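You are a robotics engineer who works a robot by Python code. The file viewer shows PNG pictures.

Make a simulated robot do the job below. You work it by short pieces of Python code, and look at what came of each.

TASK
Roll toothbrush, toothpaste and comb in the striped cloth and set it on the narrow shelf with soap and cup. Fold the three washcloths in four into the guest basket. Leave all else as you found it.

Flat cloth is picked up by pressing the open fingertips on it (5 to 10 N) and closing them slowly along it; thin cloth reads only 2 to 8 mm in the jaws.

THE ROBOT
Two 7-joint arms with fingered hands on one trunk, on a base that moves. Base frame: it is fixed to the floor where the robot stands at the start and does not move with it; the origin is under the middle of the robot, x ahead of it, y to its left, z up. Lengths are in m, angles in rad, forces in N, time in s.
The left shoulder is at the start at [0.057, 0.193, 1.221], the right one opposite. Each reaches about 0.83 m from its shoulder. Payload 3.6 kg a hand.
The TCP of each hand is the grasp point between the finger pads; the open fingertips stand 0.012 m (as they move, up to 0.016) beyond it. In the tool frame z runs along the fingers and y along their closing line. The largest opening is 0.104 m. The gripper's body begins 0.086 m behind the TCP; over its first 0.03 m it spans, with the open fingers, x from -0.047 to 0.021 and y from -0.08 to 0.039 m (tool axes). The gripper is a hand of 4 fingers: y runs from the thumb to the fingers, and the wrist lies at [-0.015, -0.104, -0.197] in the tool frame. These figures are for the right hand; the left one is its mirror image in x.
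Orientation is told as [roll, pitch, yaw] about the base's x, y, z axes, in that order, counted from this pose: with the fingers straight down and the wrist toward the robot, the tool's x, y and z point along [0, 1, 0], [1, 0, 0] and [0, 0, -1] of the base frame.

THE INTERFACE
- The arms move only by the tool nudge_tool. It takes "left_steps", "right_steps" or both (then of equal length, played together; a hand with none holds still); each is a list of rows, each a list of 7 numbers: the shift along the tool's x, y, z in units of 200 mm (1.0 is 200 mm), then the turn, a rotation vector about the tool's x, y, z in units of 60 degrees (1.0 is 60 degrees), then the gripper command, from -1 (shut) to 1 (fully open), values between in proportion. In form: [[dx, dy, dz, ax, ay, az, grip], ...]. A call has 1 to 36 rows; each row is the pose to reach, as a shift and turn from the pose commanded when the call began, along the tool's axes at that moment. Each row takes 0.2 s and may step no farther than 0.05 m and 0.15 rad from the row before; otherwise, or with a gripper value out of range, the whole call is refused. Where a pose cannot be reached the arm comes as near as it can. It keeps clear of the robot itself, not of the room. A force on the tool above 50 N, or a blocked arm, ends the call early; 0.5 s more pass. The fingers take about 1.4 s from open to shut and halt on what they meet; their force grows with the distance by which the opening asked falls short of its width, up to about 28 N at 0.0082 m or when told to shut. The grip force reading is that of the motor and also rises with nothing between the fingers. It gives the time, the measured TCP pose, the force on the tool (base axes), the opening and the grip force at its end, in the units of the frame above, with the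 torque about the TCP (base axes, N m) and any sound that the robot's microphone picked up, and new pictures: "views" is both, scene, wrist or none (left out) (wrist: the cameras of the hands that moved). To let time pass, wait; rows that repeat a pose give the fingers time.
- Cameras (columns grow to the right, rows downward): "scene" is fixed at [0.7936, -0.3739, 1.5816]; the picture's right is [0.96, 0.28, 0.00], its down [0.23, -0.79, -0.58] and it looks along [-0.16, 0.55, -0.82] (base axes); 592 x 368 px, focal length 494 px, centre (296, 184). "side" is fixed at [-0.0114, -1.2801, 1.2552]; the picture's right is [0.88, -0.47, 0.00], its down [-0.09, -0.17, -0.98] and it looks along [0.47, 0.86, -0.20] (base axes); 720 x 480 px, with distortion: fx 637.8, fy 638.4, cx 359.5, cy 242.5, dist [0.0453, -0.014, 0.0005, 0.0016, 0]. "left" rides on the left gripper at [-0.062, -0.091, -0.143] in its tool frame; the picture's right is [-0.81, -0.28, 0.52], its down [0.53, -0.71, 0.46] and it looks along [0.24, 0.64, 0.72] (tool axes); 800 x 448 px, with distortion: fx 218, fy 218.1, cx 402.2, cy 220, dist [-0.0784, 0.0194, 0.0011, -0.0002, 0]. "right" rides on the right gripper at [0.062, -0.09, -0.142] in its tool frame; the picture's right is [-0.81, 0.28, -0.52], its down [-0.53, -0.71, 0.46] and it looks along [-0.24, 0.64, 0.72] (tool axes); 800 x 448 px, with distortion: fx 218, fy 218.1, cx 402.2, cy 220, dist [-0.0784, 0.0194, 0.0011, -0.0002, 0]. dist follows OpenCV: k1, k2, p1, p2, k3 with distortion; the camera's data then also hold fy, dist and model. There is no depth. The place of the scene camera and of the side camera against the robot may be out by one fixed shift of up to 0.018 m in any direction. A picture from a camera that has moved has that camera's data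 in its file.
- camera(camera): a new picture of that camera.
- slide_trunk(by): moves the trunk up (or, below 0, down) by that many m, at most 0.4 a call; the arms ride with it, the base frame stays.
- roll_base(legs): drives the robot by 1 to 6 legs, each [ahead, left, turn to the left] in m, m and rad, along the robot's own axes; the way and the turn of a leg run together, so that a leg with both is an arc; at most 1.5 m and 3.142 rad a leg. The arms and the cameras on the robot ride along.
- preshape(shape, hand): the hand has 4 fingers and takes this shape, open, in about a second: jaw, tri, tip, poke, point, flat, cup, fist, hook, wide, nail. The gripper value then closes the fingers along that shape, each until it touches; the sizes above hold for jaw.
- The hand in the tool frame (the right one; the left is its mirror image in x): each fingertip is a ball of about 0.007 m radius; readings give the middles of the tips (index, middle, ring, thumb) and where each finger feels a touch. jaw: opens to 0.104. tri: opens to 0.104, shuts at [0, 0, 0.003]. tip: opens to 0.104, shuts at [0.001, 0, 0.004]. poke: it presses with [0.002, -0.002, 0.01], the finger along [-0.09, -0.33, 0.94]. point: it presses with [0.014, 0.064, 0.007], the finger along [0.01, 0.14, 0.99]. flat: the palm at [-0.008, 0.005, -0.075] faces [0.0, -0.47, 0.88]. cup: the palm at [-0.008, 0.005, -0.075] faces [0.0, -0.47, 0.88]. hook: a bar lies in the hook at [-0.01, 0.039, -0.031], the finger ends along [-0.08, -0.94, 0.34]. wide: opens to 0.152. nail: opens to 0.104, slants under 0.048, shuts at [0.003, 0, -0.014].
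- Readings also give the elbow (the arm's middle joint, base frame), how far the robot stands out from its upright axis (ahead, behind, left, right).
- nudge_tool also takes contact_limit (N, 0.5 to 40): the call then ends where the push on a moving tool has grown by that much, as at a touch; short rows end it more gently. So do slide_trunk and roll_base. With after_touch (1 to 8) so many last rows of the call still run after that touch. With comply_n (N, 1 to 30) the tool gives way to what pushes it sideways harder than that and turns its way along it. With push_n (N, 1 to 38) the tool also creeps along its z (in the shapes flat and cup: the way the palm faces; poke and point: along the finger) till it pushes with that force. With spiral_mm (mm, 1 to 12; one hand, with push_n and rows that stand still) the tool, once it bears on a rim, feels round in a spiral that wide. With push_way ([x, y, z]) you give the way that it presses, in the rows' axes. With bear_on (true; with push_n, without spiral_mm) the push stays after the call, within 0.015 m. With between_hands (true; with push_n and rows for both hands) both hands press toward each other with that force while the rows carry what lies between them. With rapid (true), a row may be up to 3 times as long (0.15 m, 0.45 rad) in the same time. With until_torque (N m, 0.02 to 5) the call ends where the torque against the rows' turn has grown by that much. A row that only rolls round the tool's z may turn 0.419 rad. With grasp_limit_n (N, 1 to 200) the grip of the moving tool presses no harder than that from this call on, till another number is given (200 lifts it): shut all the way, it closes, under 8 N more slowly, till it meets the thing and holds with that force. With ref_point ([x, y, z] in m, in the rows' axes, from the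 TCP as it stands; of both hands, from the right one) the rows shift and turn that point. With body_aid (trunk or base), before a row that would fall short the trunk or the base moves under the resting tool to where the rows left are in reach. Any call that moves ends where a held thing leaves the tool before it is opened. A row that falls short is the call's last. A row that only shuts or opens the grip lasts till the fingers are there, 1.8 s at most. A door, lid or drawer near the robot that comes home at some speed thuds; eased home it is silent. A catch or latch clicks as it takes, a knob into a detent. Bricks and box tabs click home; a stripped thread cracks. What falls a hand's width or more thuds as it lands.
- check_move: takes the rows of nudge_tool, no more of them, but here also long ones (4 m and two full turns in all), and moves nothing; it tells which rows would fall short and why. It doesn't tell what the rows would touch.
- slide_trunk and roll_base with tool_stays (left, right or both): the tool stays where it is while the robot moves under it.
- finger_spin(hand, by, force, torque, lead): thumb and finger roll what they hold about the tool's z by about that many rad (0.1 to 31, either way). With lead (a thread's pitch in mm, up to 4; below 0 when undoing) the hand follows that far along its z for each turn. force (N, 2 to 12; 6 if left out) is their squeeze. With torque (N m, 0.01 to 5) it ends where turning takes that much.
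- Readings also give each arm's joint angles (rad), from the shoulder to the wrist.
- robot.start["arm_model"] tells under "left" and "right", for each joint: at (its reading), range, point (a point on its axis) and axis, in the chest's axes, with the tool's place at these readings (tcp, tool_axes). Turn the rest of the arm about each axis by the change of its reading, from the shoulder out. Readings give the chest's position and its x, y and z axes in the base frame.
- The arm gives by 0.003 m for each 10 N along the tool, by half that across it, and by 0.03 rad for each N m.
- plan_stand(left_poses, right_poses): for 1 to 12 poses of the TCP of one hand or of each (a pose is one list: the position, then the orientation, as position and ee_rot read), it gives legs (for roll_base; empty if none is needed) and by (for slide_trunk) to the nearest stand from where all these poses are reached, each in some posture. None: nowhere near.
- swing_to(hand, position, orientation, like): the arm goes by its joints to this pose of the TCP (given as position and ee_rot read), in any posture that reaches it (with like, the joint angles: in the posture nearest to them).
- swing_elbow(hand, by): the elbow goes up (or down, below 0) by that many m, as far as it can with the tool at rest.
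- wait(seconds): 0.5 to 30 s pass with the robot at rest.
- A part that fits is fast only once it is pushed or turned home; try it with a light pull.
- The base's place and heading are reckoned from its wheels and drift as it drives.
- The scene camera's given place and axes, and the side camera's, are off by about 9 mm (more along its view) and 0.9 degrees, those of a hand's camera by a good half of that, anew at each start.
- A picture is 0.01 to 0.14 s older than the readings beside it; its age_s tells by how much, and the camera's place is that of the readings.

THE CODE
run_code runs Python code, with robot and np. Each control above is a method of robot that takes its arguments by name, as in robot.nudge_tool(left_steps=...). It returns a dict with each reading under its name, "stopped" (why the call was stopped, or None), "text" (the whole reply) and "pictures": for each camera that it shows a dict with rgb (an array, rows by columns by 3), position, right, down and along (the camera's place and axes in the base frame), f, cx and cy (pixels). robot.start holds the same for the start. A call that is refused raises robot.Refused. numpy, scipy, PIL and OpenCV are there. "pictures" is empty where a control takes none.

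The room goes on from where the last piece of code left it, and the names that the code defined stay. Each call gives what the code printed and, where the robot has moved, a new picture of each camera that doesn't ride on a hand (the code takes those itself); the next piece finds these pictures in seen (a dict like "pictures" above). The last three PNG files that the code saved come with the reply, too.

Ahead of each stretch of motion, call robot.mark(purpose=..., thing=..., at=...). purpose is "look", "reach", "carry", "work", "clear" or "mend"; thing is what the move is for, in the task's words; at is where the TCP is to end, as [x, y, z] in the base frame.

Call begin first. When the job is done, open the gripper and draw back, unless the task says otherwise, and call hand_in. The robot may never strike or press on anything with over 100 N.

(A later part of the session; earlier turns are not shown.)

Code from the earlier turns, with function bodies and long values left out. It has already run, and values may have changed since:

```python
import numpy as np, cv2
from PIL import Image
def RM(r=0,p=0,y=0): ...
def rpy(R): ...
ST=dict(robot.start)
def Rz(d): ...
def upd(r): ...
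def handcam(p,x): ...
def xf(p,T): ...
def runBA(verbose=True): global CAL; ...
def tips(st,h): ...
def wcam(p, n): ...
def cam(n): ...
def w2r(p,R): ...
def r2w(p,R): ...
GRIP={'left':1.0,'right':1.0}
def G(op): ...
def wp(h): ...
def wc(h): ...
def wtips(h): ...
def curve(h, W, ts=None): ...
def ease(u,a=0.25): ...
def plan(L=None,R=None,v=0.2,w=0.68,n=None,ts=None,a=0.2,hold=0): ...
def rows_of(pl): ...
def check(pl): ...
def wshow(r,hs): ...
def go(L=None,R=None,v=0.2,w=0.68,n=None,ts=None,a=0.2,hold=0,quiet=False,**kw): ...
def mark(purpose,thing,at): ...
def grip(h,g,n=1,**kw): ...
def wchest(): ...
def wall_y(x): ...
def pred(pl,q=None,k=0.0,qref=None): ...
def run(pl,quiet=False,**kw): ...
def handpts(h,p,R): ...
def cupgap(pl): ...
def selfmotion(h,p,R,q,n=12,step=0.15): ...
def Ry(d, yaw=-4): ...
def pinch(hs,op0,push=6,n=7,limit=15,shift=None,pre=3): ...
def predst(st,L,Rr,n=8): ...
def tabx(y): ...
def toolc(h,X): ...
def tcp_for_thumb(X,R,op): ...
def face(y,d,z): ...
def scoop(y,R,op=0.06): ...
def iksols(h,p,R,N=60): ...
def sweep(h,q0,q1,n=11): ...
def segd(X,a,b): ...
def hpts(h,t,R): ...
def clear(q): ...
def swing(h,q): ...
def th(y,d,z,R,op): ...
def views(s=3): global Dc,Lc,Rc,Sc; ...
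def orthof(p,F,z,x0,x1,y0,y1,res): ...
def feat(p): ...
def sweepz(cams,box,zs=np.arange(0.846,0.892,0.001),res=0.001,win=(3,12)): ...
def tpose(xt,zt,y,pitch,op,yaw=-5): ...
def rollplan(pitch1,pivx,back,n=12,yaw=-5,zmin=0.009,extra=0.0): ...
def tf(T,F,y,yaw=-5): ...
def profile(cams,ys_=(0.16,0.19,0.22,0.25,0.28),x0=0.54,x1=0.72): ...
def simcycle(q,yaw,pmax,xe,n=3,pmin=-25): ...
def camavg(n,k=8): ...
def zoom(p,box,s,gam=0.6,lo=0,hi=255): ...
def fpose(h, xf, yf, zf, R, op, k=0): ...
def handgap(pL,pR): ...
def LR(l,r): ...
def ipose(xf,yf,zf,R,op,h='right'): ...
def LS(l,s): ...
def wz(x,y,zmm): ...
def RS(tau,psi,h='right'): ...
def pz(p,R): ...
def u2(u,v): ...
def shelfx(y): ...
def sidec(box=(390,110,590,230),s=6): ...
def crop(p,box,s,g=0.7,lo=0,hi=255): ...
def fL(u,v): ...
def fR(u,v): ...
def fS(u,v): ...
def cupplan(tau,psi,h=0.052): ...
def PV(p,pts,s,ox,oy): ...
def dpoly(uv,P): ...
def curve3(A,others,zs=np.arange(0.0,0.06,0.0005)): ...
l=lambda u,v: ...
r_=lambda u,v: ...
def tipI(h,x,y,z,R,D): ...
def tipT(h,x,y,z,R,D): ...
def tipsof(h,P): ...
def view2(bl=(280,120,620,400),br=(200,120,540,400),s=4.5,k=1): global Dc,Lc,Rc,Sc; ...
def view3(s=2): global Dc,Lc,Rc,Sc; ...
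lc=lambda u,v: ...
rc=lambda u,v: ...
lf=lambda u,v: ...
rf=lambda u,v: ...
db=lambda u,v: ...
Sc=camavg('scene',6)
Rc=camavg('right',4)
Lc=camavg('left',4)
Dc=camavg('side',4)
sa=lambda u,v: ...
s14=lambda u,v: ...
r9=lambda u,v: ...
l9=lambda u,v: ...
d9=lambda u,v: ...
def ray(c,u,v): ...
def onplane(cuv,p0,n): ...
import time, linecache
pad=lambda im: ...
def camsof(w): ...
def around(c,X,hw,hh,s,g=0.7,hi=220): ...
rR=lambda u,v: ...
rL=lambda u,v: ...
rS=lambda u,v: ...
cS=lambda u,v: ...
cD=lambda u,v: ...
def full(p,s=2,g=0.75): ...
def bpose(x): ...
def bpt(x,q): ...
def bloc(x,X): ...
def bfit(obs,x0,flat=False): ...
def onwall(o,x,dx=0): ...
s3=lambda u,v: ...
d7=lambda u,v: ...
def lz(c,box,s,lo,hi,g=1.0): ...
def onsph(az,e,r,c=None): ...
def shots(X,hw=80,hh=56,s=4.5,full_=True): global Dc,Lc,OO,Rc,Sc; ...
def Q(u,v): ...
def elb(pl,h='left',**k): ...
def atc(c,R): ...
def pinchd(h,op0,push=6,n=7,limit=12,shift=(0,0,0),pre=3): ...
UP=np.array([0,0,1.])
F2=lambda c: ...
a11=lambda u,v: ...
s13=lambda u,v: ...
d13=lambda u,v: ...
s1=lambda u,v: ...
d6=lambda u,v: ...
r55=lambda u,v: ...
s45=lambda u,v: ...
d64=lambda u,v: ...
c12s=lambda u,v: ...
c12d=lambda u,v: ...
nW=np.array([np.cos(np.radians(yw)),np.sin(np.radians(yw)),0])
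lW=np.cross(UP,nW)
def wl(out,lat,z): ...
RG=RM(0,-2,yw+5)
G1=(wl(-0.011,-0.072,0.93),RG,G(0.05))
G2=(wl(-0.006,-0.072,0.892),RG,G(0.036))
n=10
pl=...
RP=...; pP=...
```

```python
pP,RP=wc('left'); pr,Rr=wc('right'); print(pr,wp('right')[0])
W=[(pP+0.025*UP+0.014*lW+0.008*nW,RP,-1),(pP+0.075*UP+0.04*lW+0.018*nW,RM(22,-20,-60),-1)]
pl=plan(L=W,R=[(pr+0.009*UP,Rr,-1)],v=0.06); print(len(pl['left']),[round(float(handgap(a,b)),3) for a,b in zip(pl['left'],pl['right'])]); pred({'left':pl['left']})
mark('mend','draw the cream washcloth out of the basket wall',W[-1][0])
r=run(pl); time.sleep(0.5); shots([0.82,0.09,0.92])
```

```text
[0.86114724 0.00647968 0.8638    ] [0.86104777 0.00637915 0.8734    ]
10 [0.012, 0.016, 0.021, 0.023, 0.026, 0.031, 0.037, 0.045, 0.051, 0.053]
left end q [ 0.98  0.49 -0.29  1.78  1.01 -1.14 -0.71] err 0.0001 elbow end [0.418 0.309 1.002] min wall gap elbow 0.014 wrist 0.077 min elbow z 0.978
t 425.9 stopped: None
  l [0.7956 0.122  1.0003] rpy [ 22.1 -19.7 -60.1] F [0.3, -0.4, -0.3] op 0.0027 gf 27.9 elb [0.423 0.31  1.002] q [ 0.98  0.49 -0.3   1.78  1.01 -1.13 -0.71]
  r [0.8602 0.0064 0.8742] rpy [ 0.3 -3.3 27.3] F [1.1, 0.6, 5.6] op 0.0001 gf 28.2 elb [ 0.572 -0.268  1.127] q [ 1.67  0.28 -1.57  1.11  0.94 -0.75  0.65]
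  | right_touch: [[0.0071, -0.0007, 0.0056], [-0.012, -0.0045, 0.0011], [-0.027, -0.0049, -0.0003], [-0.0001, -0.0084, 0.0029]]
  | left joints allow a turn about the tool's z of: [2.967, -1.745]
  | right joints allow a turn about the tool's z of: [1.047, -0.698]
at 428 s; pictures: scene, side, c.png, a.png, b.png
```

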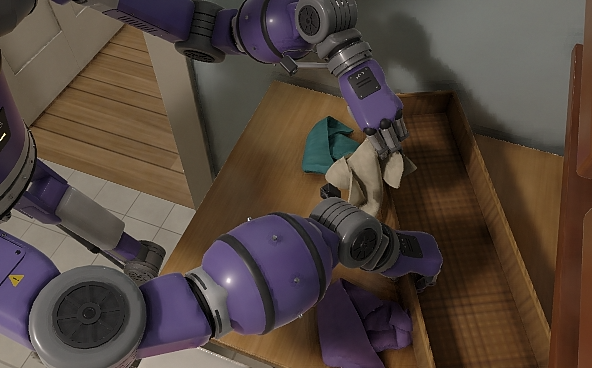

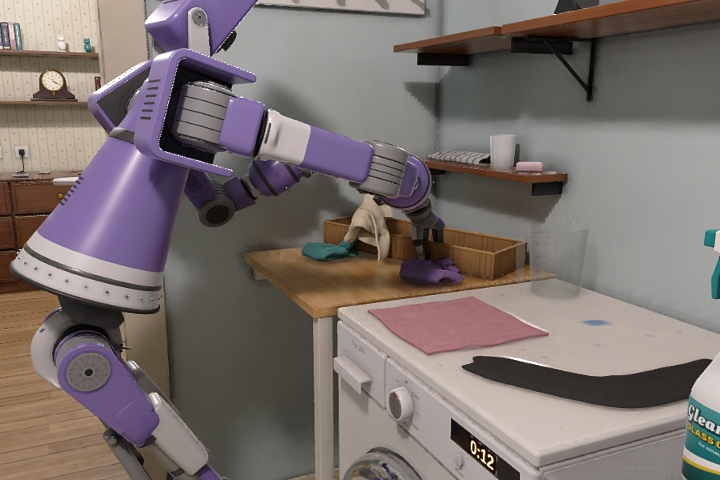

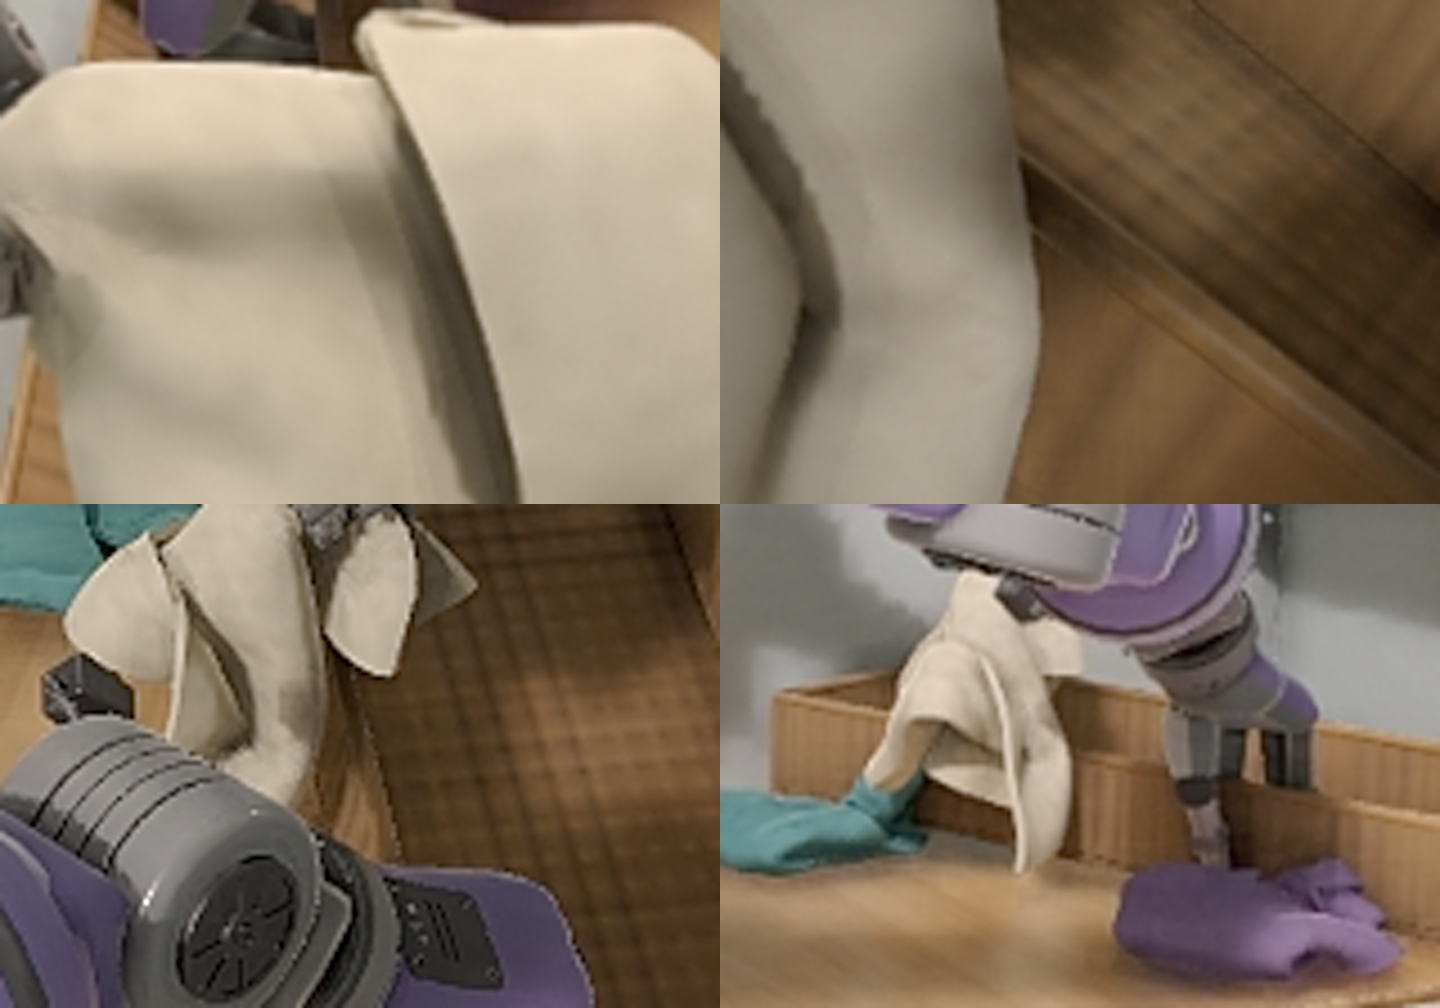

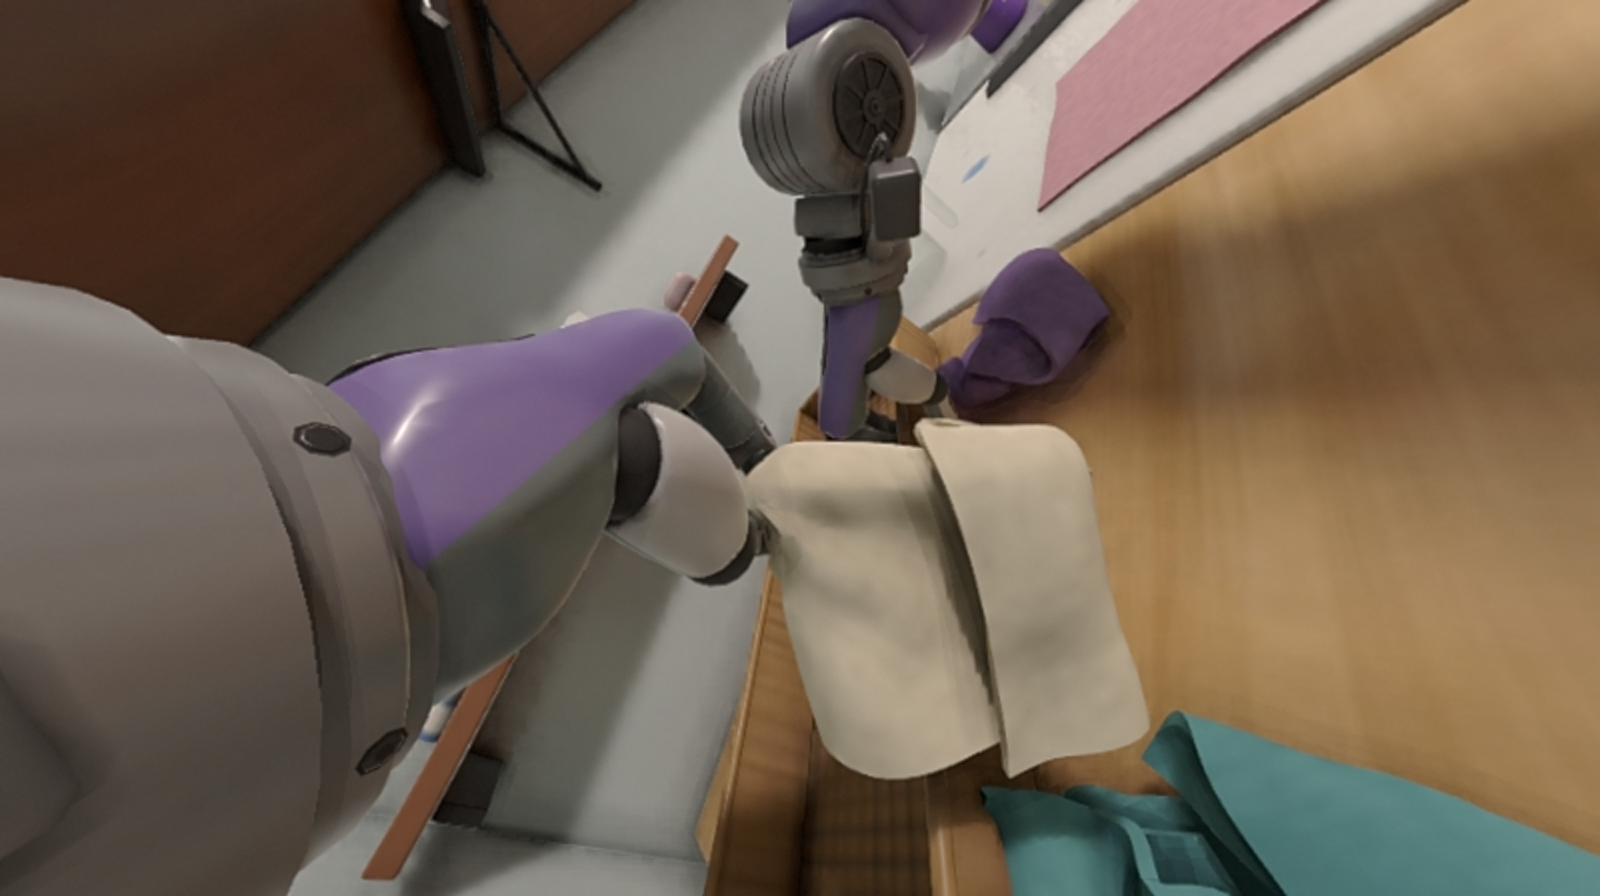

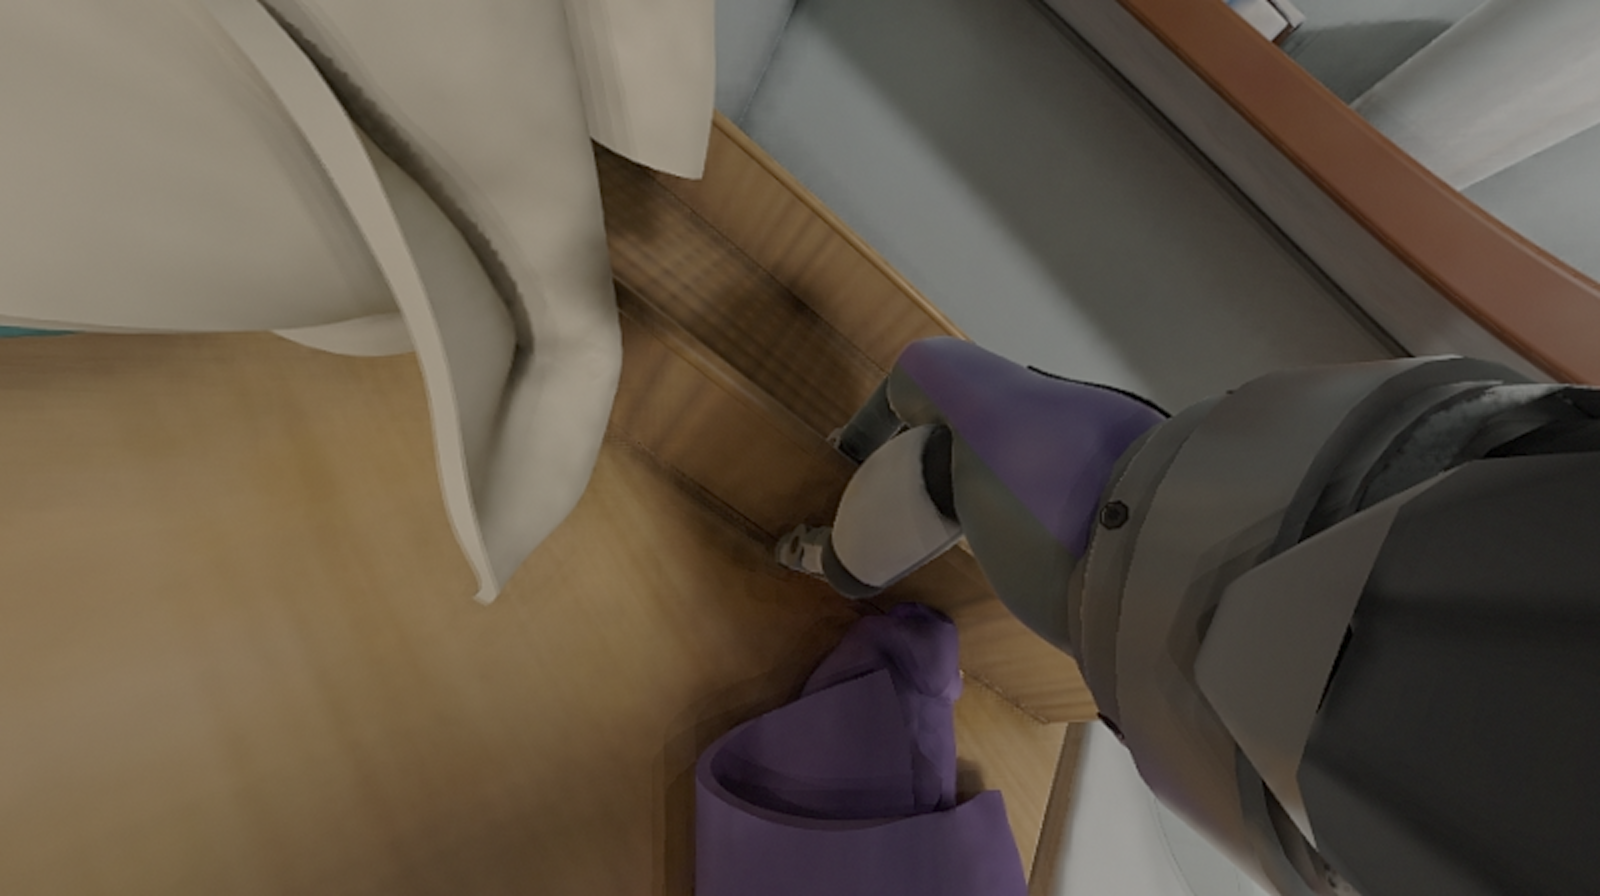

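```python
import time, inspect
shots(np.array([0.80,0.12,0.94]),hw=110,hh=80,s=3)
Image.fromarray(np.vstack([cv2.resize(full(Sc,2,0.8),(1184,736)),cv2.resize(full(Dc,2,0.8),(1184,789))])).save('c.png')
for h in('left','right'): print(wp(h)[0],ST[h+'_ft_force'])
```

```text
[0.79563689 0.12203579 1.0003    ] [0.3, -0.4, -0.3]
[0.86024778 0.00637493 0.8742    ] [1.1, 0.6, 5.6]
at 429 s; pictures: a.png, b.png, c.png
```

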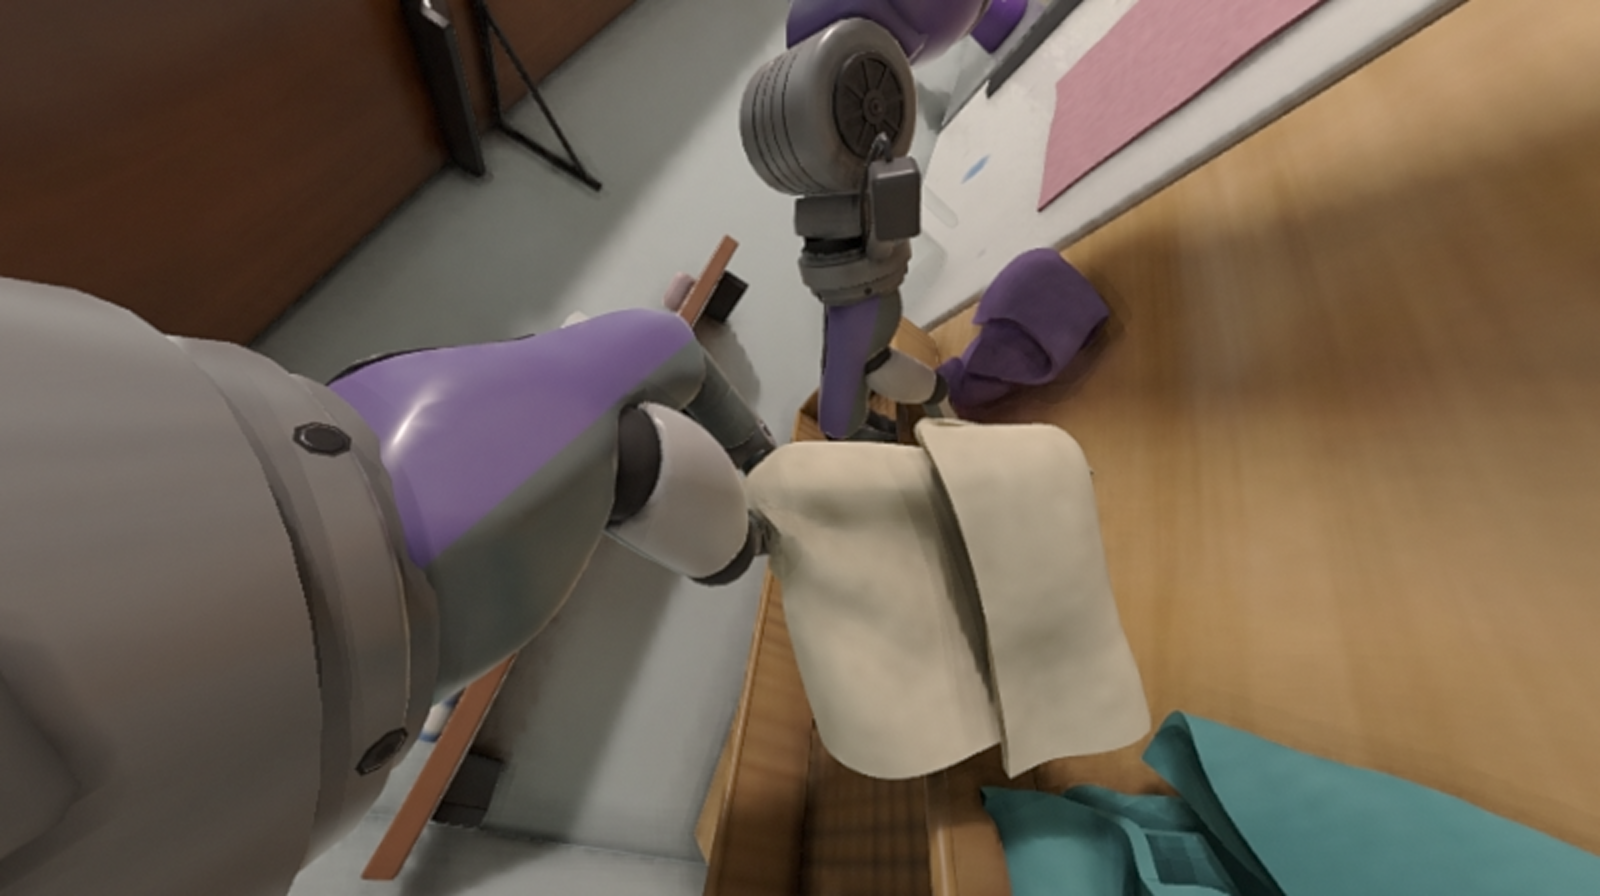

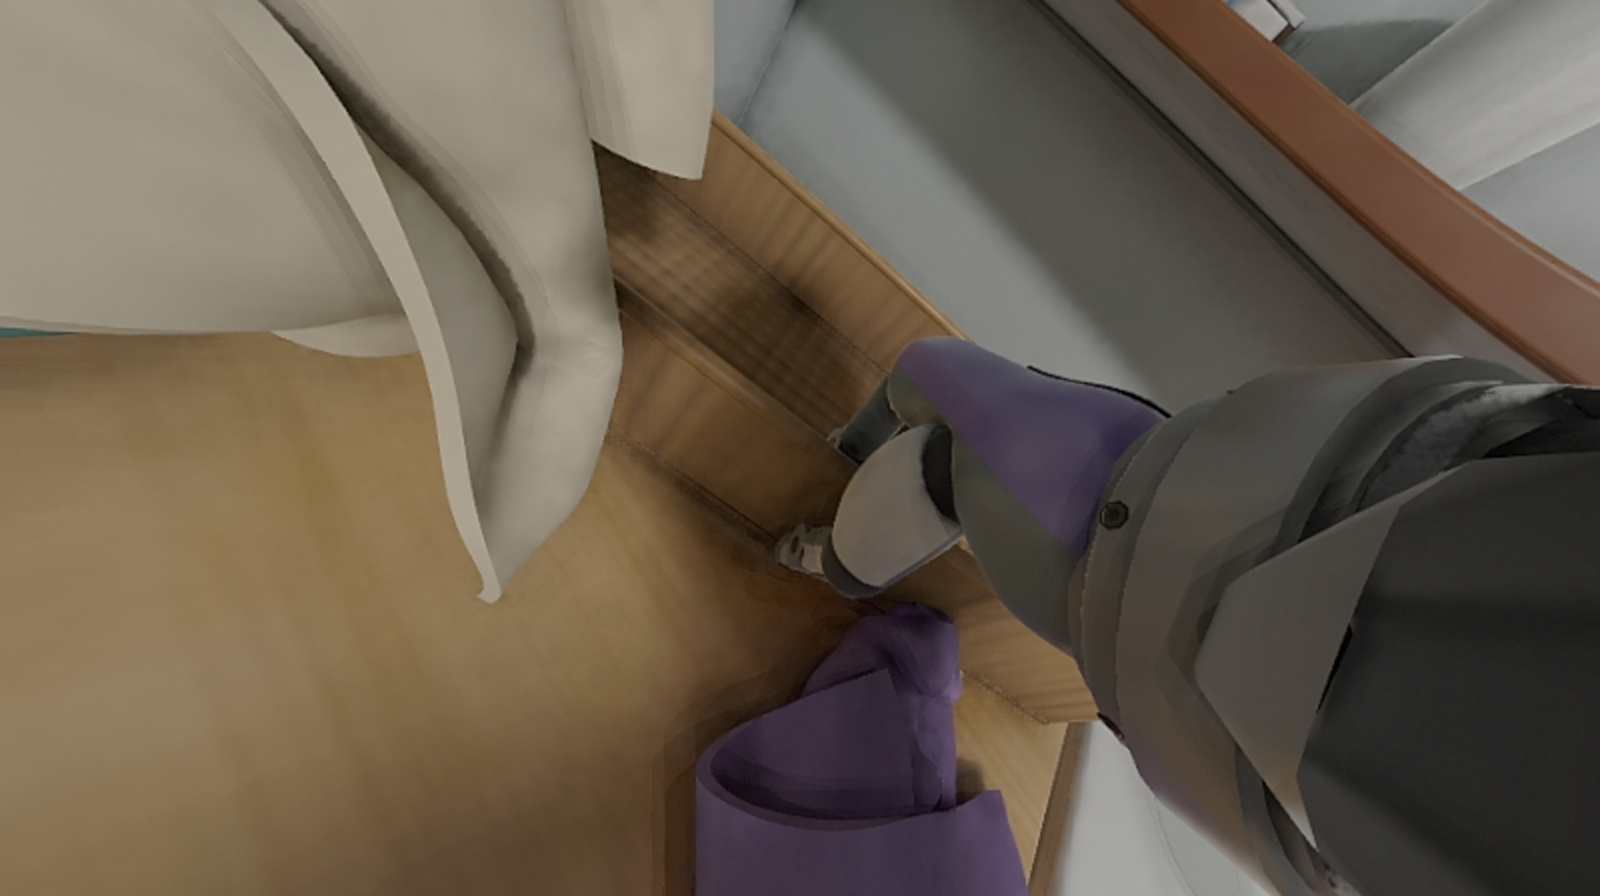

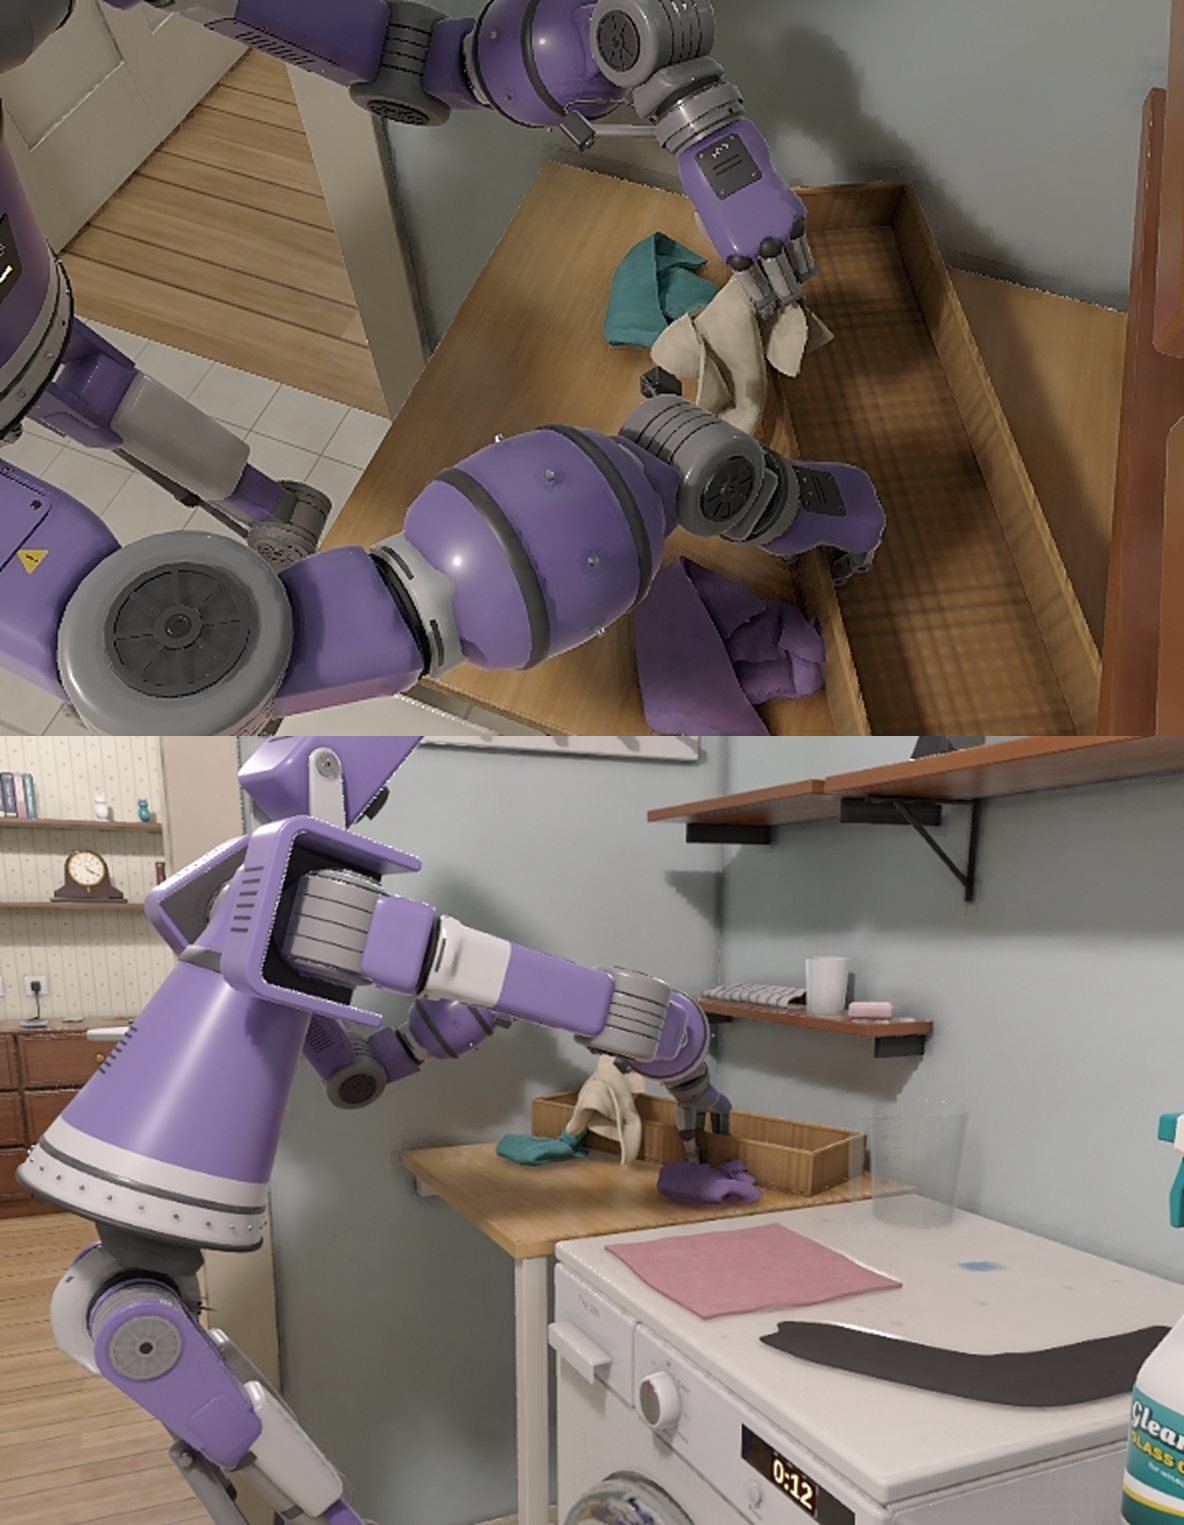

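```python
pL,RL=wc('left'); print(pL, np.degrees(rpy(RL)), GRIP)
W=[(pL+[-0.03,0.0,0.04],RM(18,-20,-52),-1),(np.array([0.68,0.11,1.08]),RM(5,-20,-30),-1)]
pl=plan(L=W,v=0.12)
print(len(pl['left'])); o=pred(pl); print([round(handgap(x,wp('right')),3) for x in pl['left']])
print(check(pl))
```

```text
[0.79563689 0.12203579 1.0003    ] [ 22. -20. -60.] {'left': -1.0, 'right': -1.0}
9
left end q [ 0.95  0.49 -0.2   2.35  0.73 -1.61  0.16] err 0.0002 elbow end [0.411 0.31  0.997] min wall gap elbow 0.007 wrist 0.080 min elbow z 0.997
[np.float64(0.053), np.float64(0.057), np.float64(0.058), np.float64(0.057), np.float64(0.058), np.float64(0.06), np.float64(0.064), np.float64(0.07), np.float64(0.072)]
check 9 rows: every row is in reach
True
at 429 s; pictures: scene, side
```

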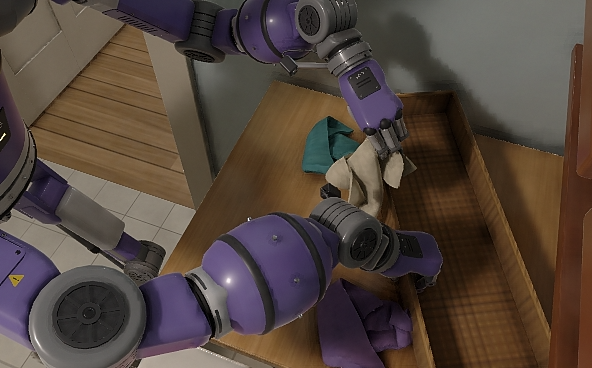

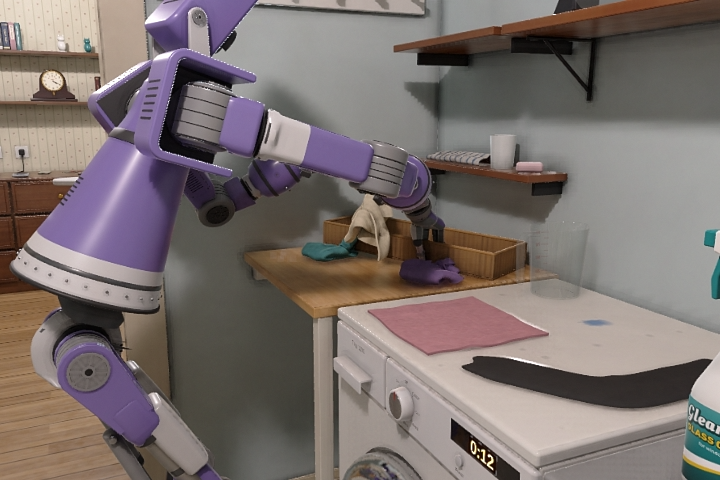

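```python
for tgt,rp in [((0.70,0.08,1.07),(10,-20,-20)),((0.70,0.10,1.07),(15,-25,-10)),((0.70,0.09,1.07),(20,-20,-30)),((0.70,0.10,1.06),(10,-30,-5))]:
    W=[(pL+[-0.03,0.0,0.035],RM(22,-20,-48),-1),(np.array(tgt),RM(*rp),-1)]
    pl=plan(L=W,v=0.12); o=pred(pl); print(tgt,rp,min(round(handgap(x,wp('right')),3) for x in pl['left']))
```

```text
left end q [ 0.98  0.29 -0.4   2.34  0.27 -1.74  0.22] err 0.0000 elbow end [0.434 0.249 0.983] min wall gap elbow 0.014 wrist 0.083 min elbow z 0.983
(0.7, 0.08, 1.07) (10, -20, -20) 0.045
left end q [ 0.93  0.26 -0.48  2.39 -0.07 -1.75  0.26] err 0.0000 elbow end [0.422 0.237 0.969] min wall gap elbow 0.013 wrist 0.083 min elbow z 0.969
(0.7, 0.1, 1.07) (15, -25, -10) 0.053
left end q [ 0.97  0.37 -0.42  2.36  0.3  -1.66  0.08] err 0.0000 elbow end [0.426 0.27  0.986] min wall gap elbow 0.014 wrist 0.082 min elbow z 0.986
(0.7, 0.09, 1.07) (20, -20, -30) 0.048
left end q [ 0.8   0.22 -0.45  2.41 -0.17 -1.62  0.3 ] err 0.0002 elbow end [0.39  0.223 0.947] min wall gap elbow 0.013 wrist 0.082 min elbow z 0.947
(0.7, 0.1, 1.06) (10, -30, -5) 0.053
at 429 s; pictures: none, as the robot has not moved
```

```python
mark('carry','cream washcloth',[0.70,0.10,1.07])
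W=[(pL+[-0.03,0.0,0.035],RM(22,-20,-46),-1),(np.array([0.70,0.10,1.07]),RM(12,-20,-12),-1)]
r=go(L=W,v=0.12)
shots(np.array([0.70,0.10,0.98]),hw=70,hh=52,s=5)
```

```text
t 431.0 stopped: None
  l [0.7009 0.1012 1.07  ] rpy [ 12.  -19.8 -12. ] F [0.2, 0.2, 0.3] op 0.0027 gf 27.8 elb [0.433 0.237 0.977] q [ 0.97  0.26 -0.41  2.35  0.09 -1.81  0.24]
  | right_touch: [[0.0067, -0.0014, 0.0047], [-0.0122, -0.004, 0.0013], [-0.0269, -0.0054, -0.0004], [0.0003, -0.0085, 0.0027]]
  | left joints allow a turn about the tool's z of: [4.189, -1.396]
at 432 s; pictures: scene, side, c.png, a.png, b.png
```

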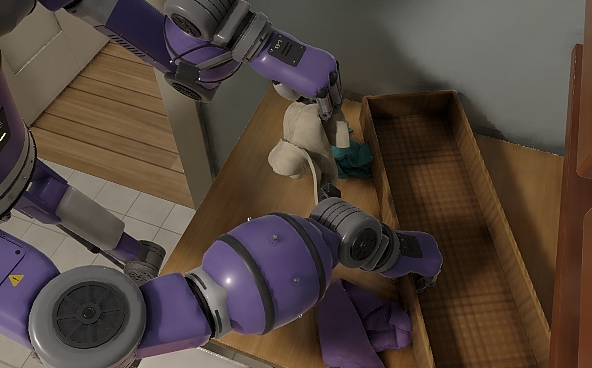

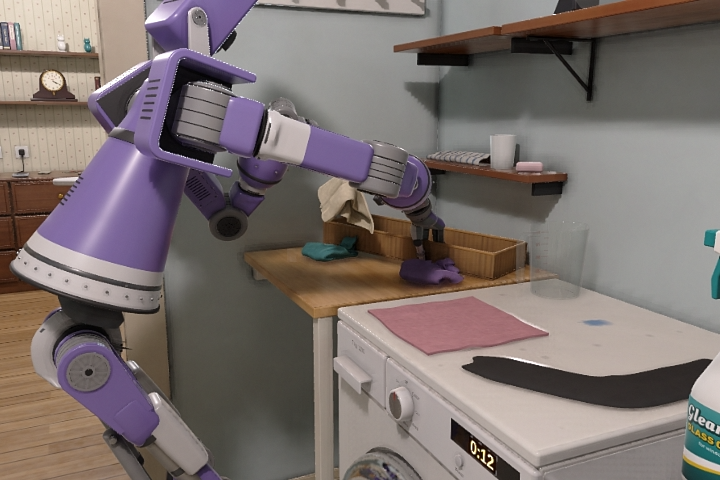

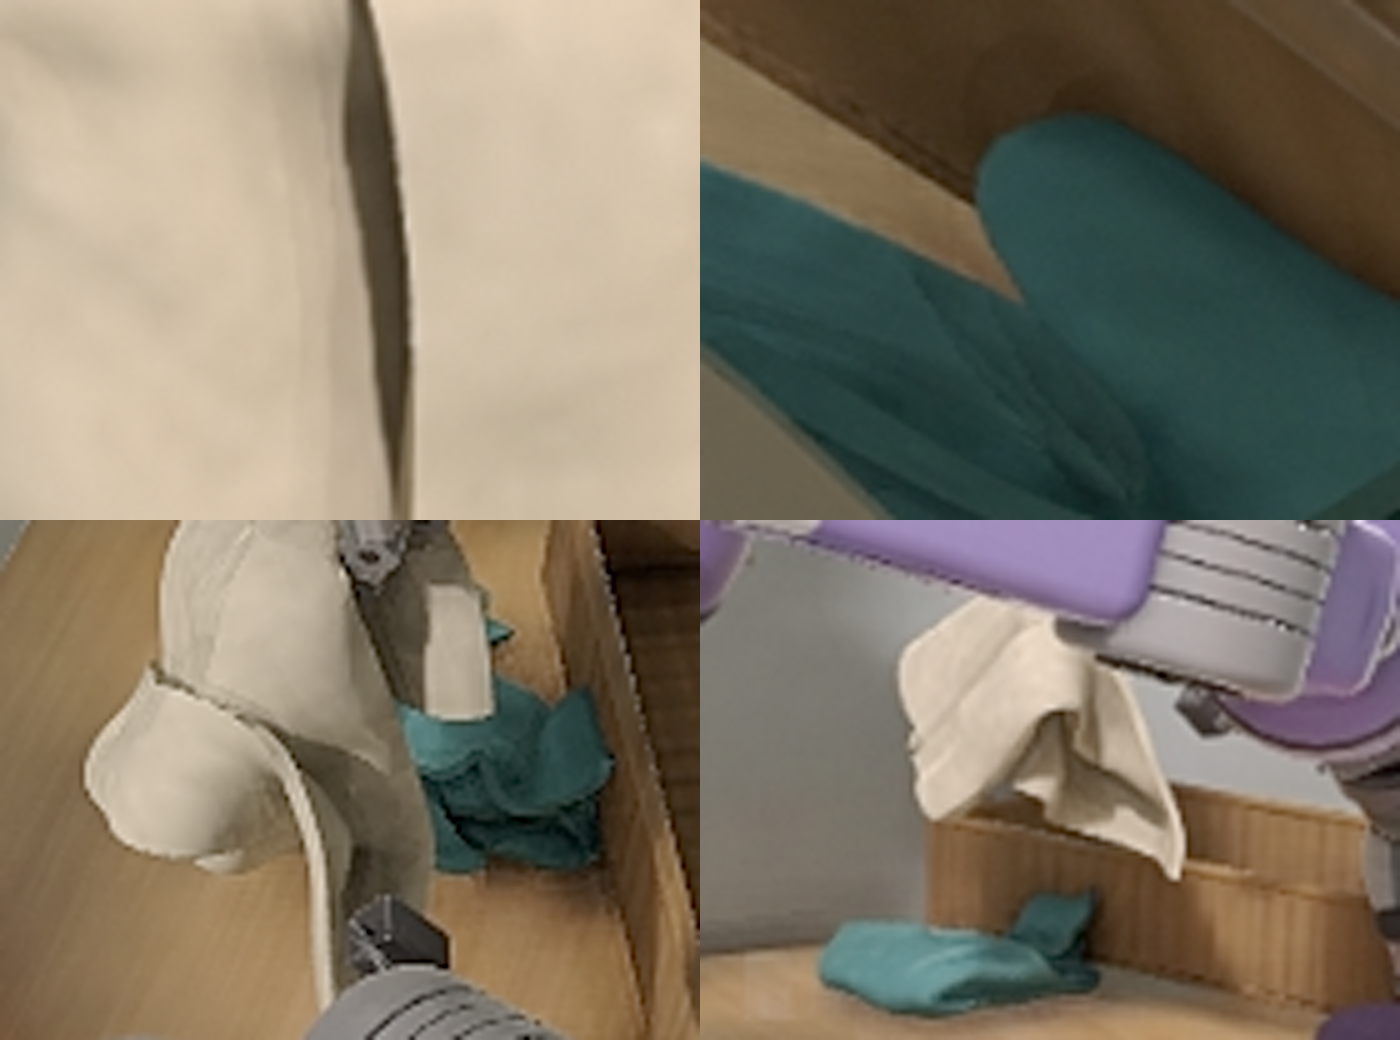

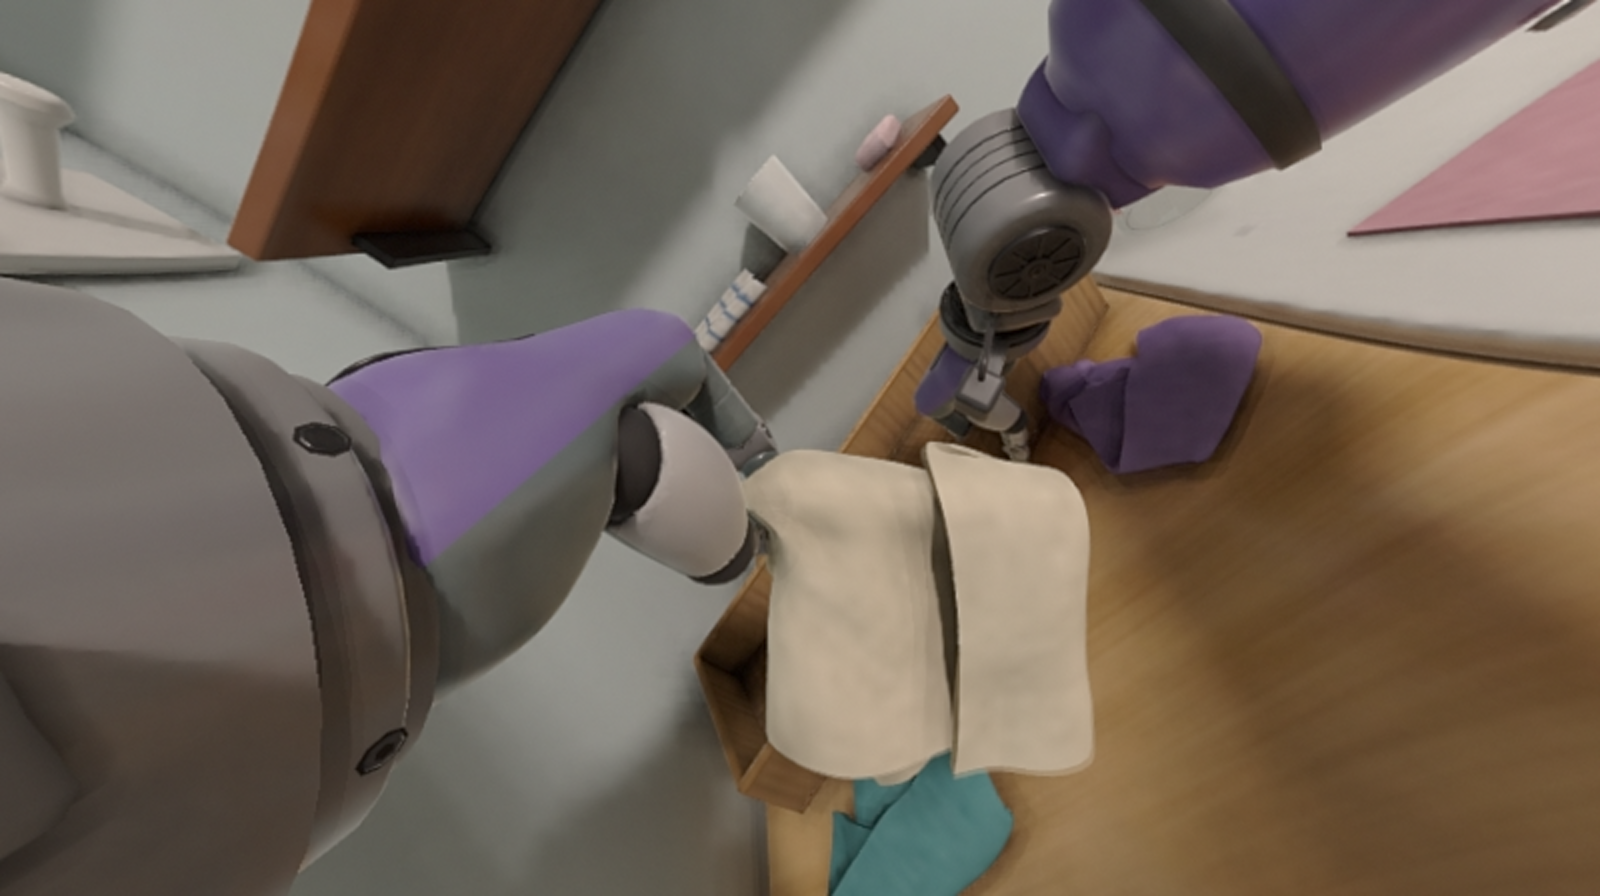

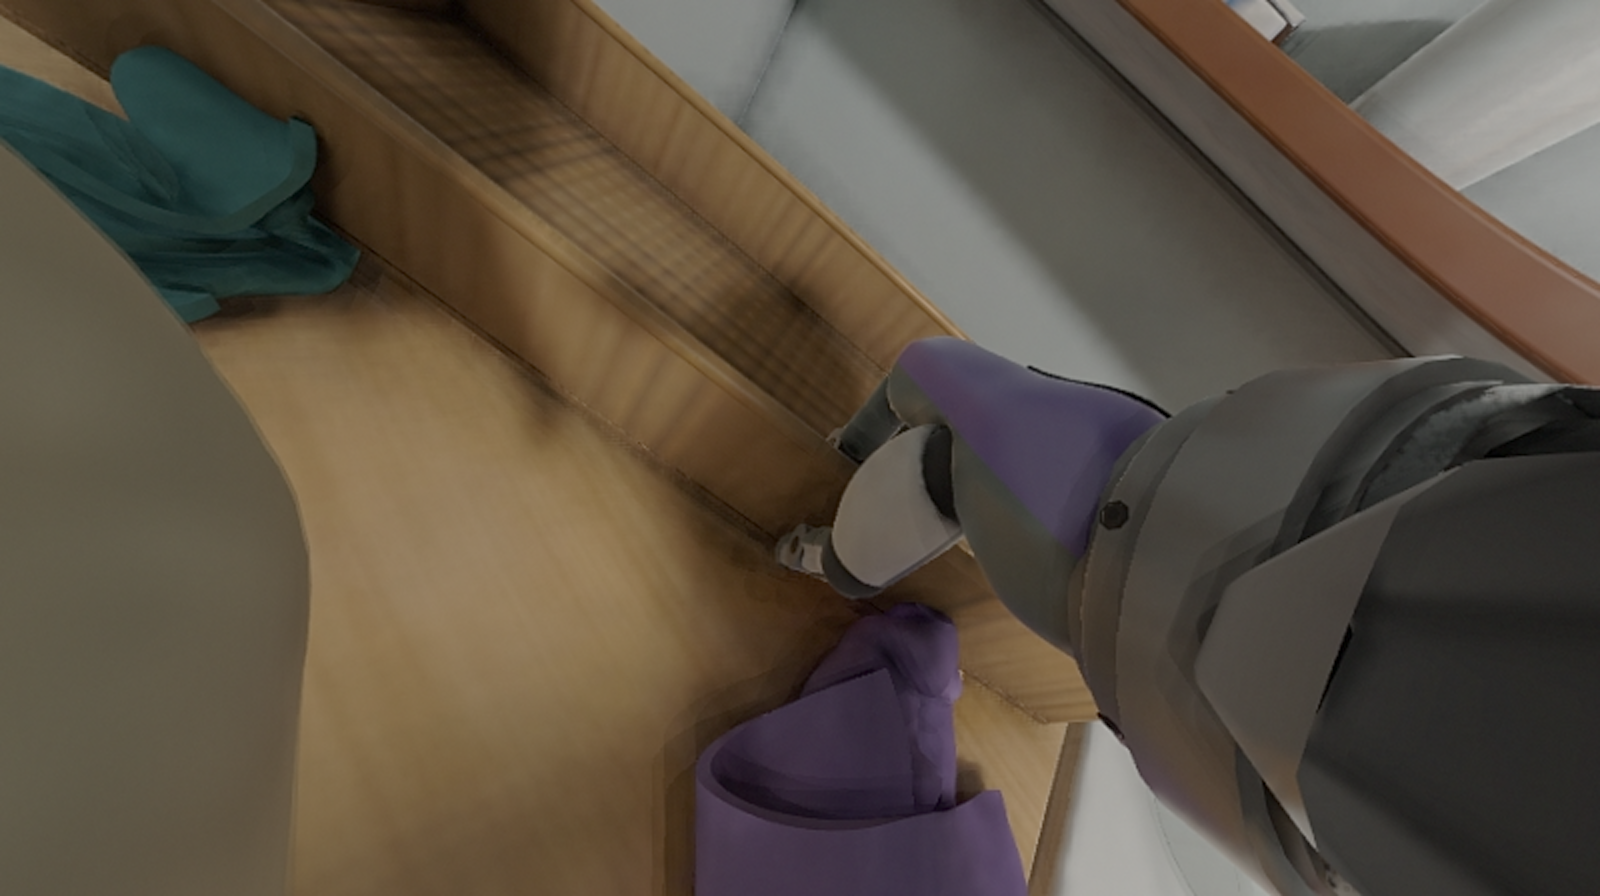

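```python
pR0,RR0=wc('right'); print(pR0,wp('right')[0],np.degrees(rpy(RR0)))
Sc0,Rc0,Lc0,Dc0=Sc,Rc,Lc,Dc
mark('mend','guest basket',[0.934,0.012,0.876])
p1=wp('right')[0]+[0.018,-0.003,0.001]
W=[(p1,Rz(-6)@RR0,-1)]
pl=plan(R=W,n=6); pred(pl)
r=run(pl)
shots(np.array([0.78,0.20,0.87]),hw=70,hh=52,s=5)
```

```text
[0.86114724 0.00647968 0.8728    ] [0.86024831 0.00627493 0.8742    ] [ 0.63025357 -3.66692989 27.23119204]
right end q [ 1.67  0.23 -1.55  1.02  0.9  -0.77  0.73] err 0.0000 elbow end [ 0.572 -0.251  1.128] min wall gap elbow 0.564 wrist 0.359 min elbow z 1.127
t 433.7 stopped: None
  r [0.8766 0.003  0.8727] rpy [ 0.2 -3.2 21.8] F [-1.3, 0.5, 1.6] op 0.0001 gf 27.7 elb [ 0.577 -0.25   1.129] q [ 1.67  0.23 -1.55  1.02  0.9  -0.78  0.71]
  | right_touch: [[0.0062, -0.0038, 0.003], [-0.013, -0.0036, 0.0004], [-0.0273, -0.0038, -0.0004], [-0.0005, -0.0092, 0.0031]]
  | right joints allow a turn about the tool's z of: [1.047, -0.349]
at 434 s; pictures: scene, side, c.png, a.png, b.png
```

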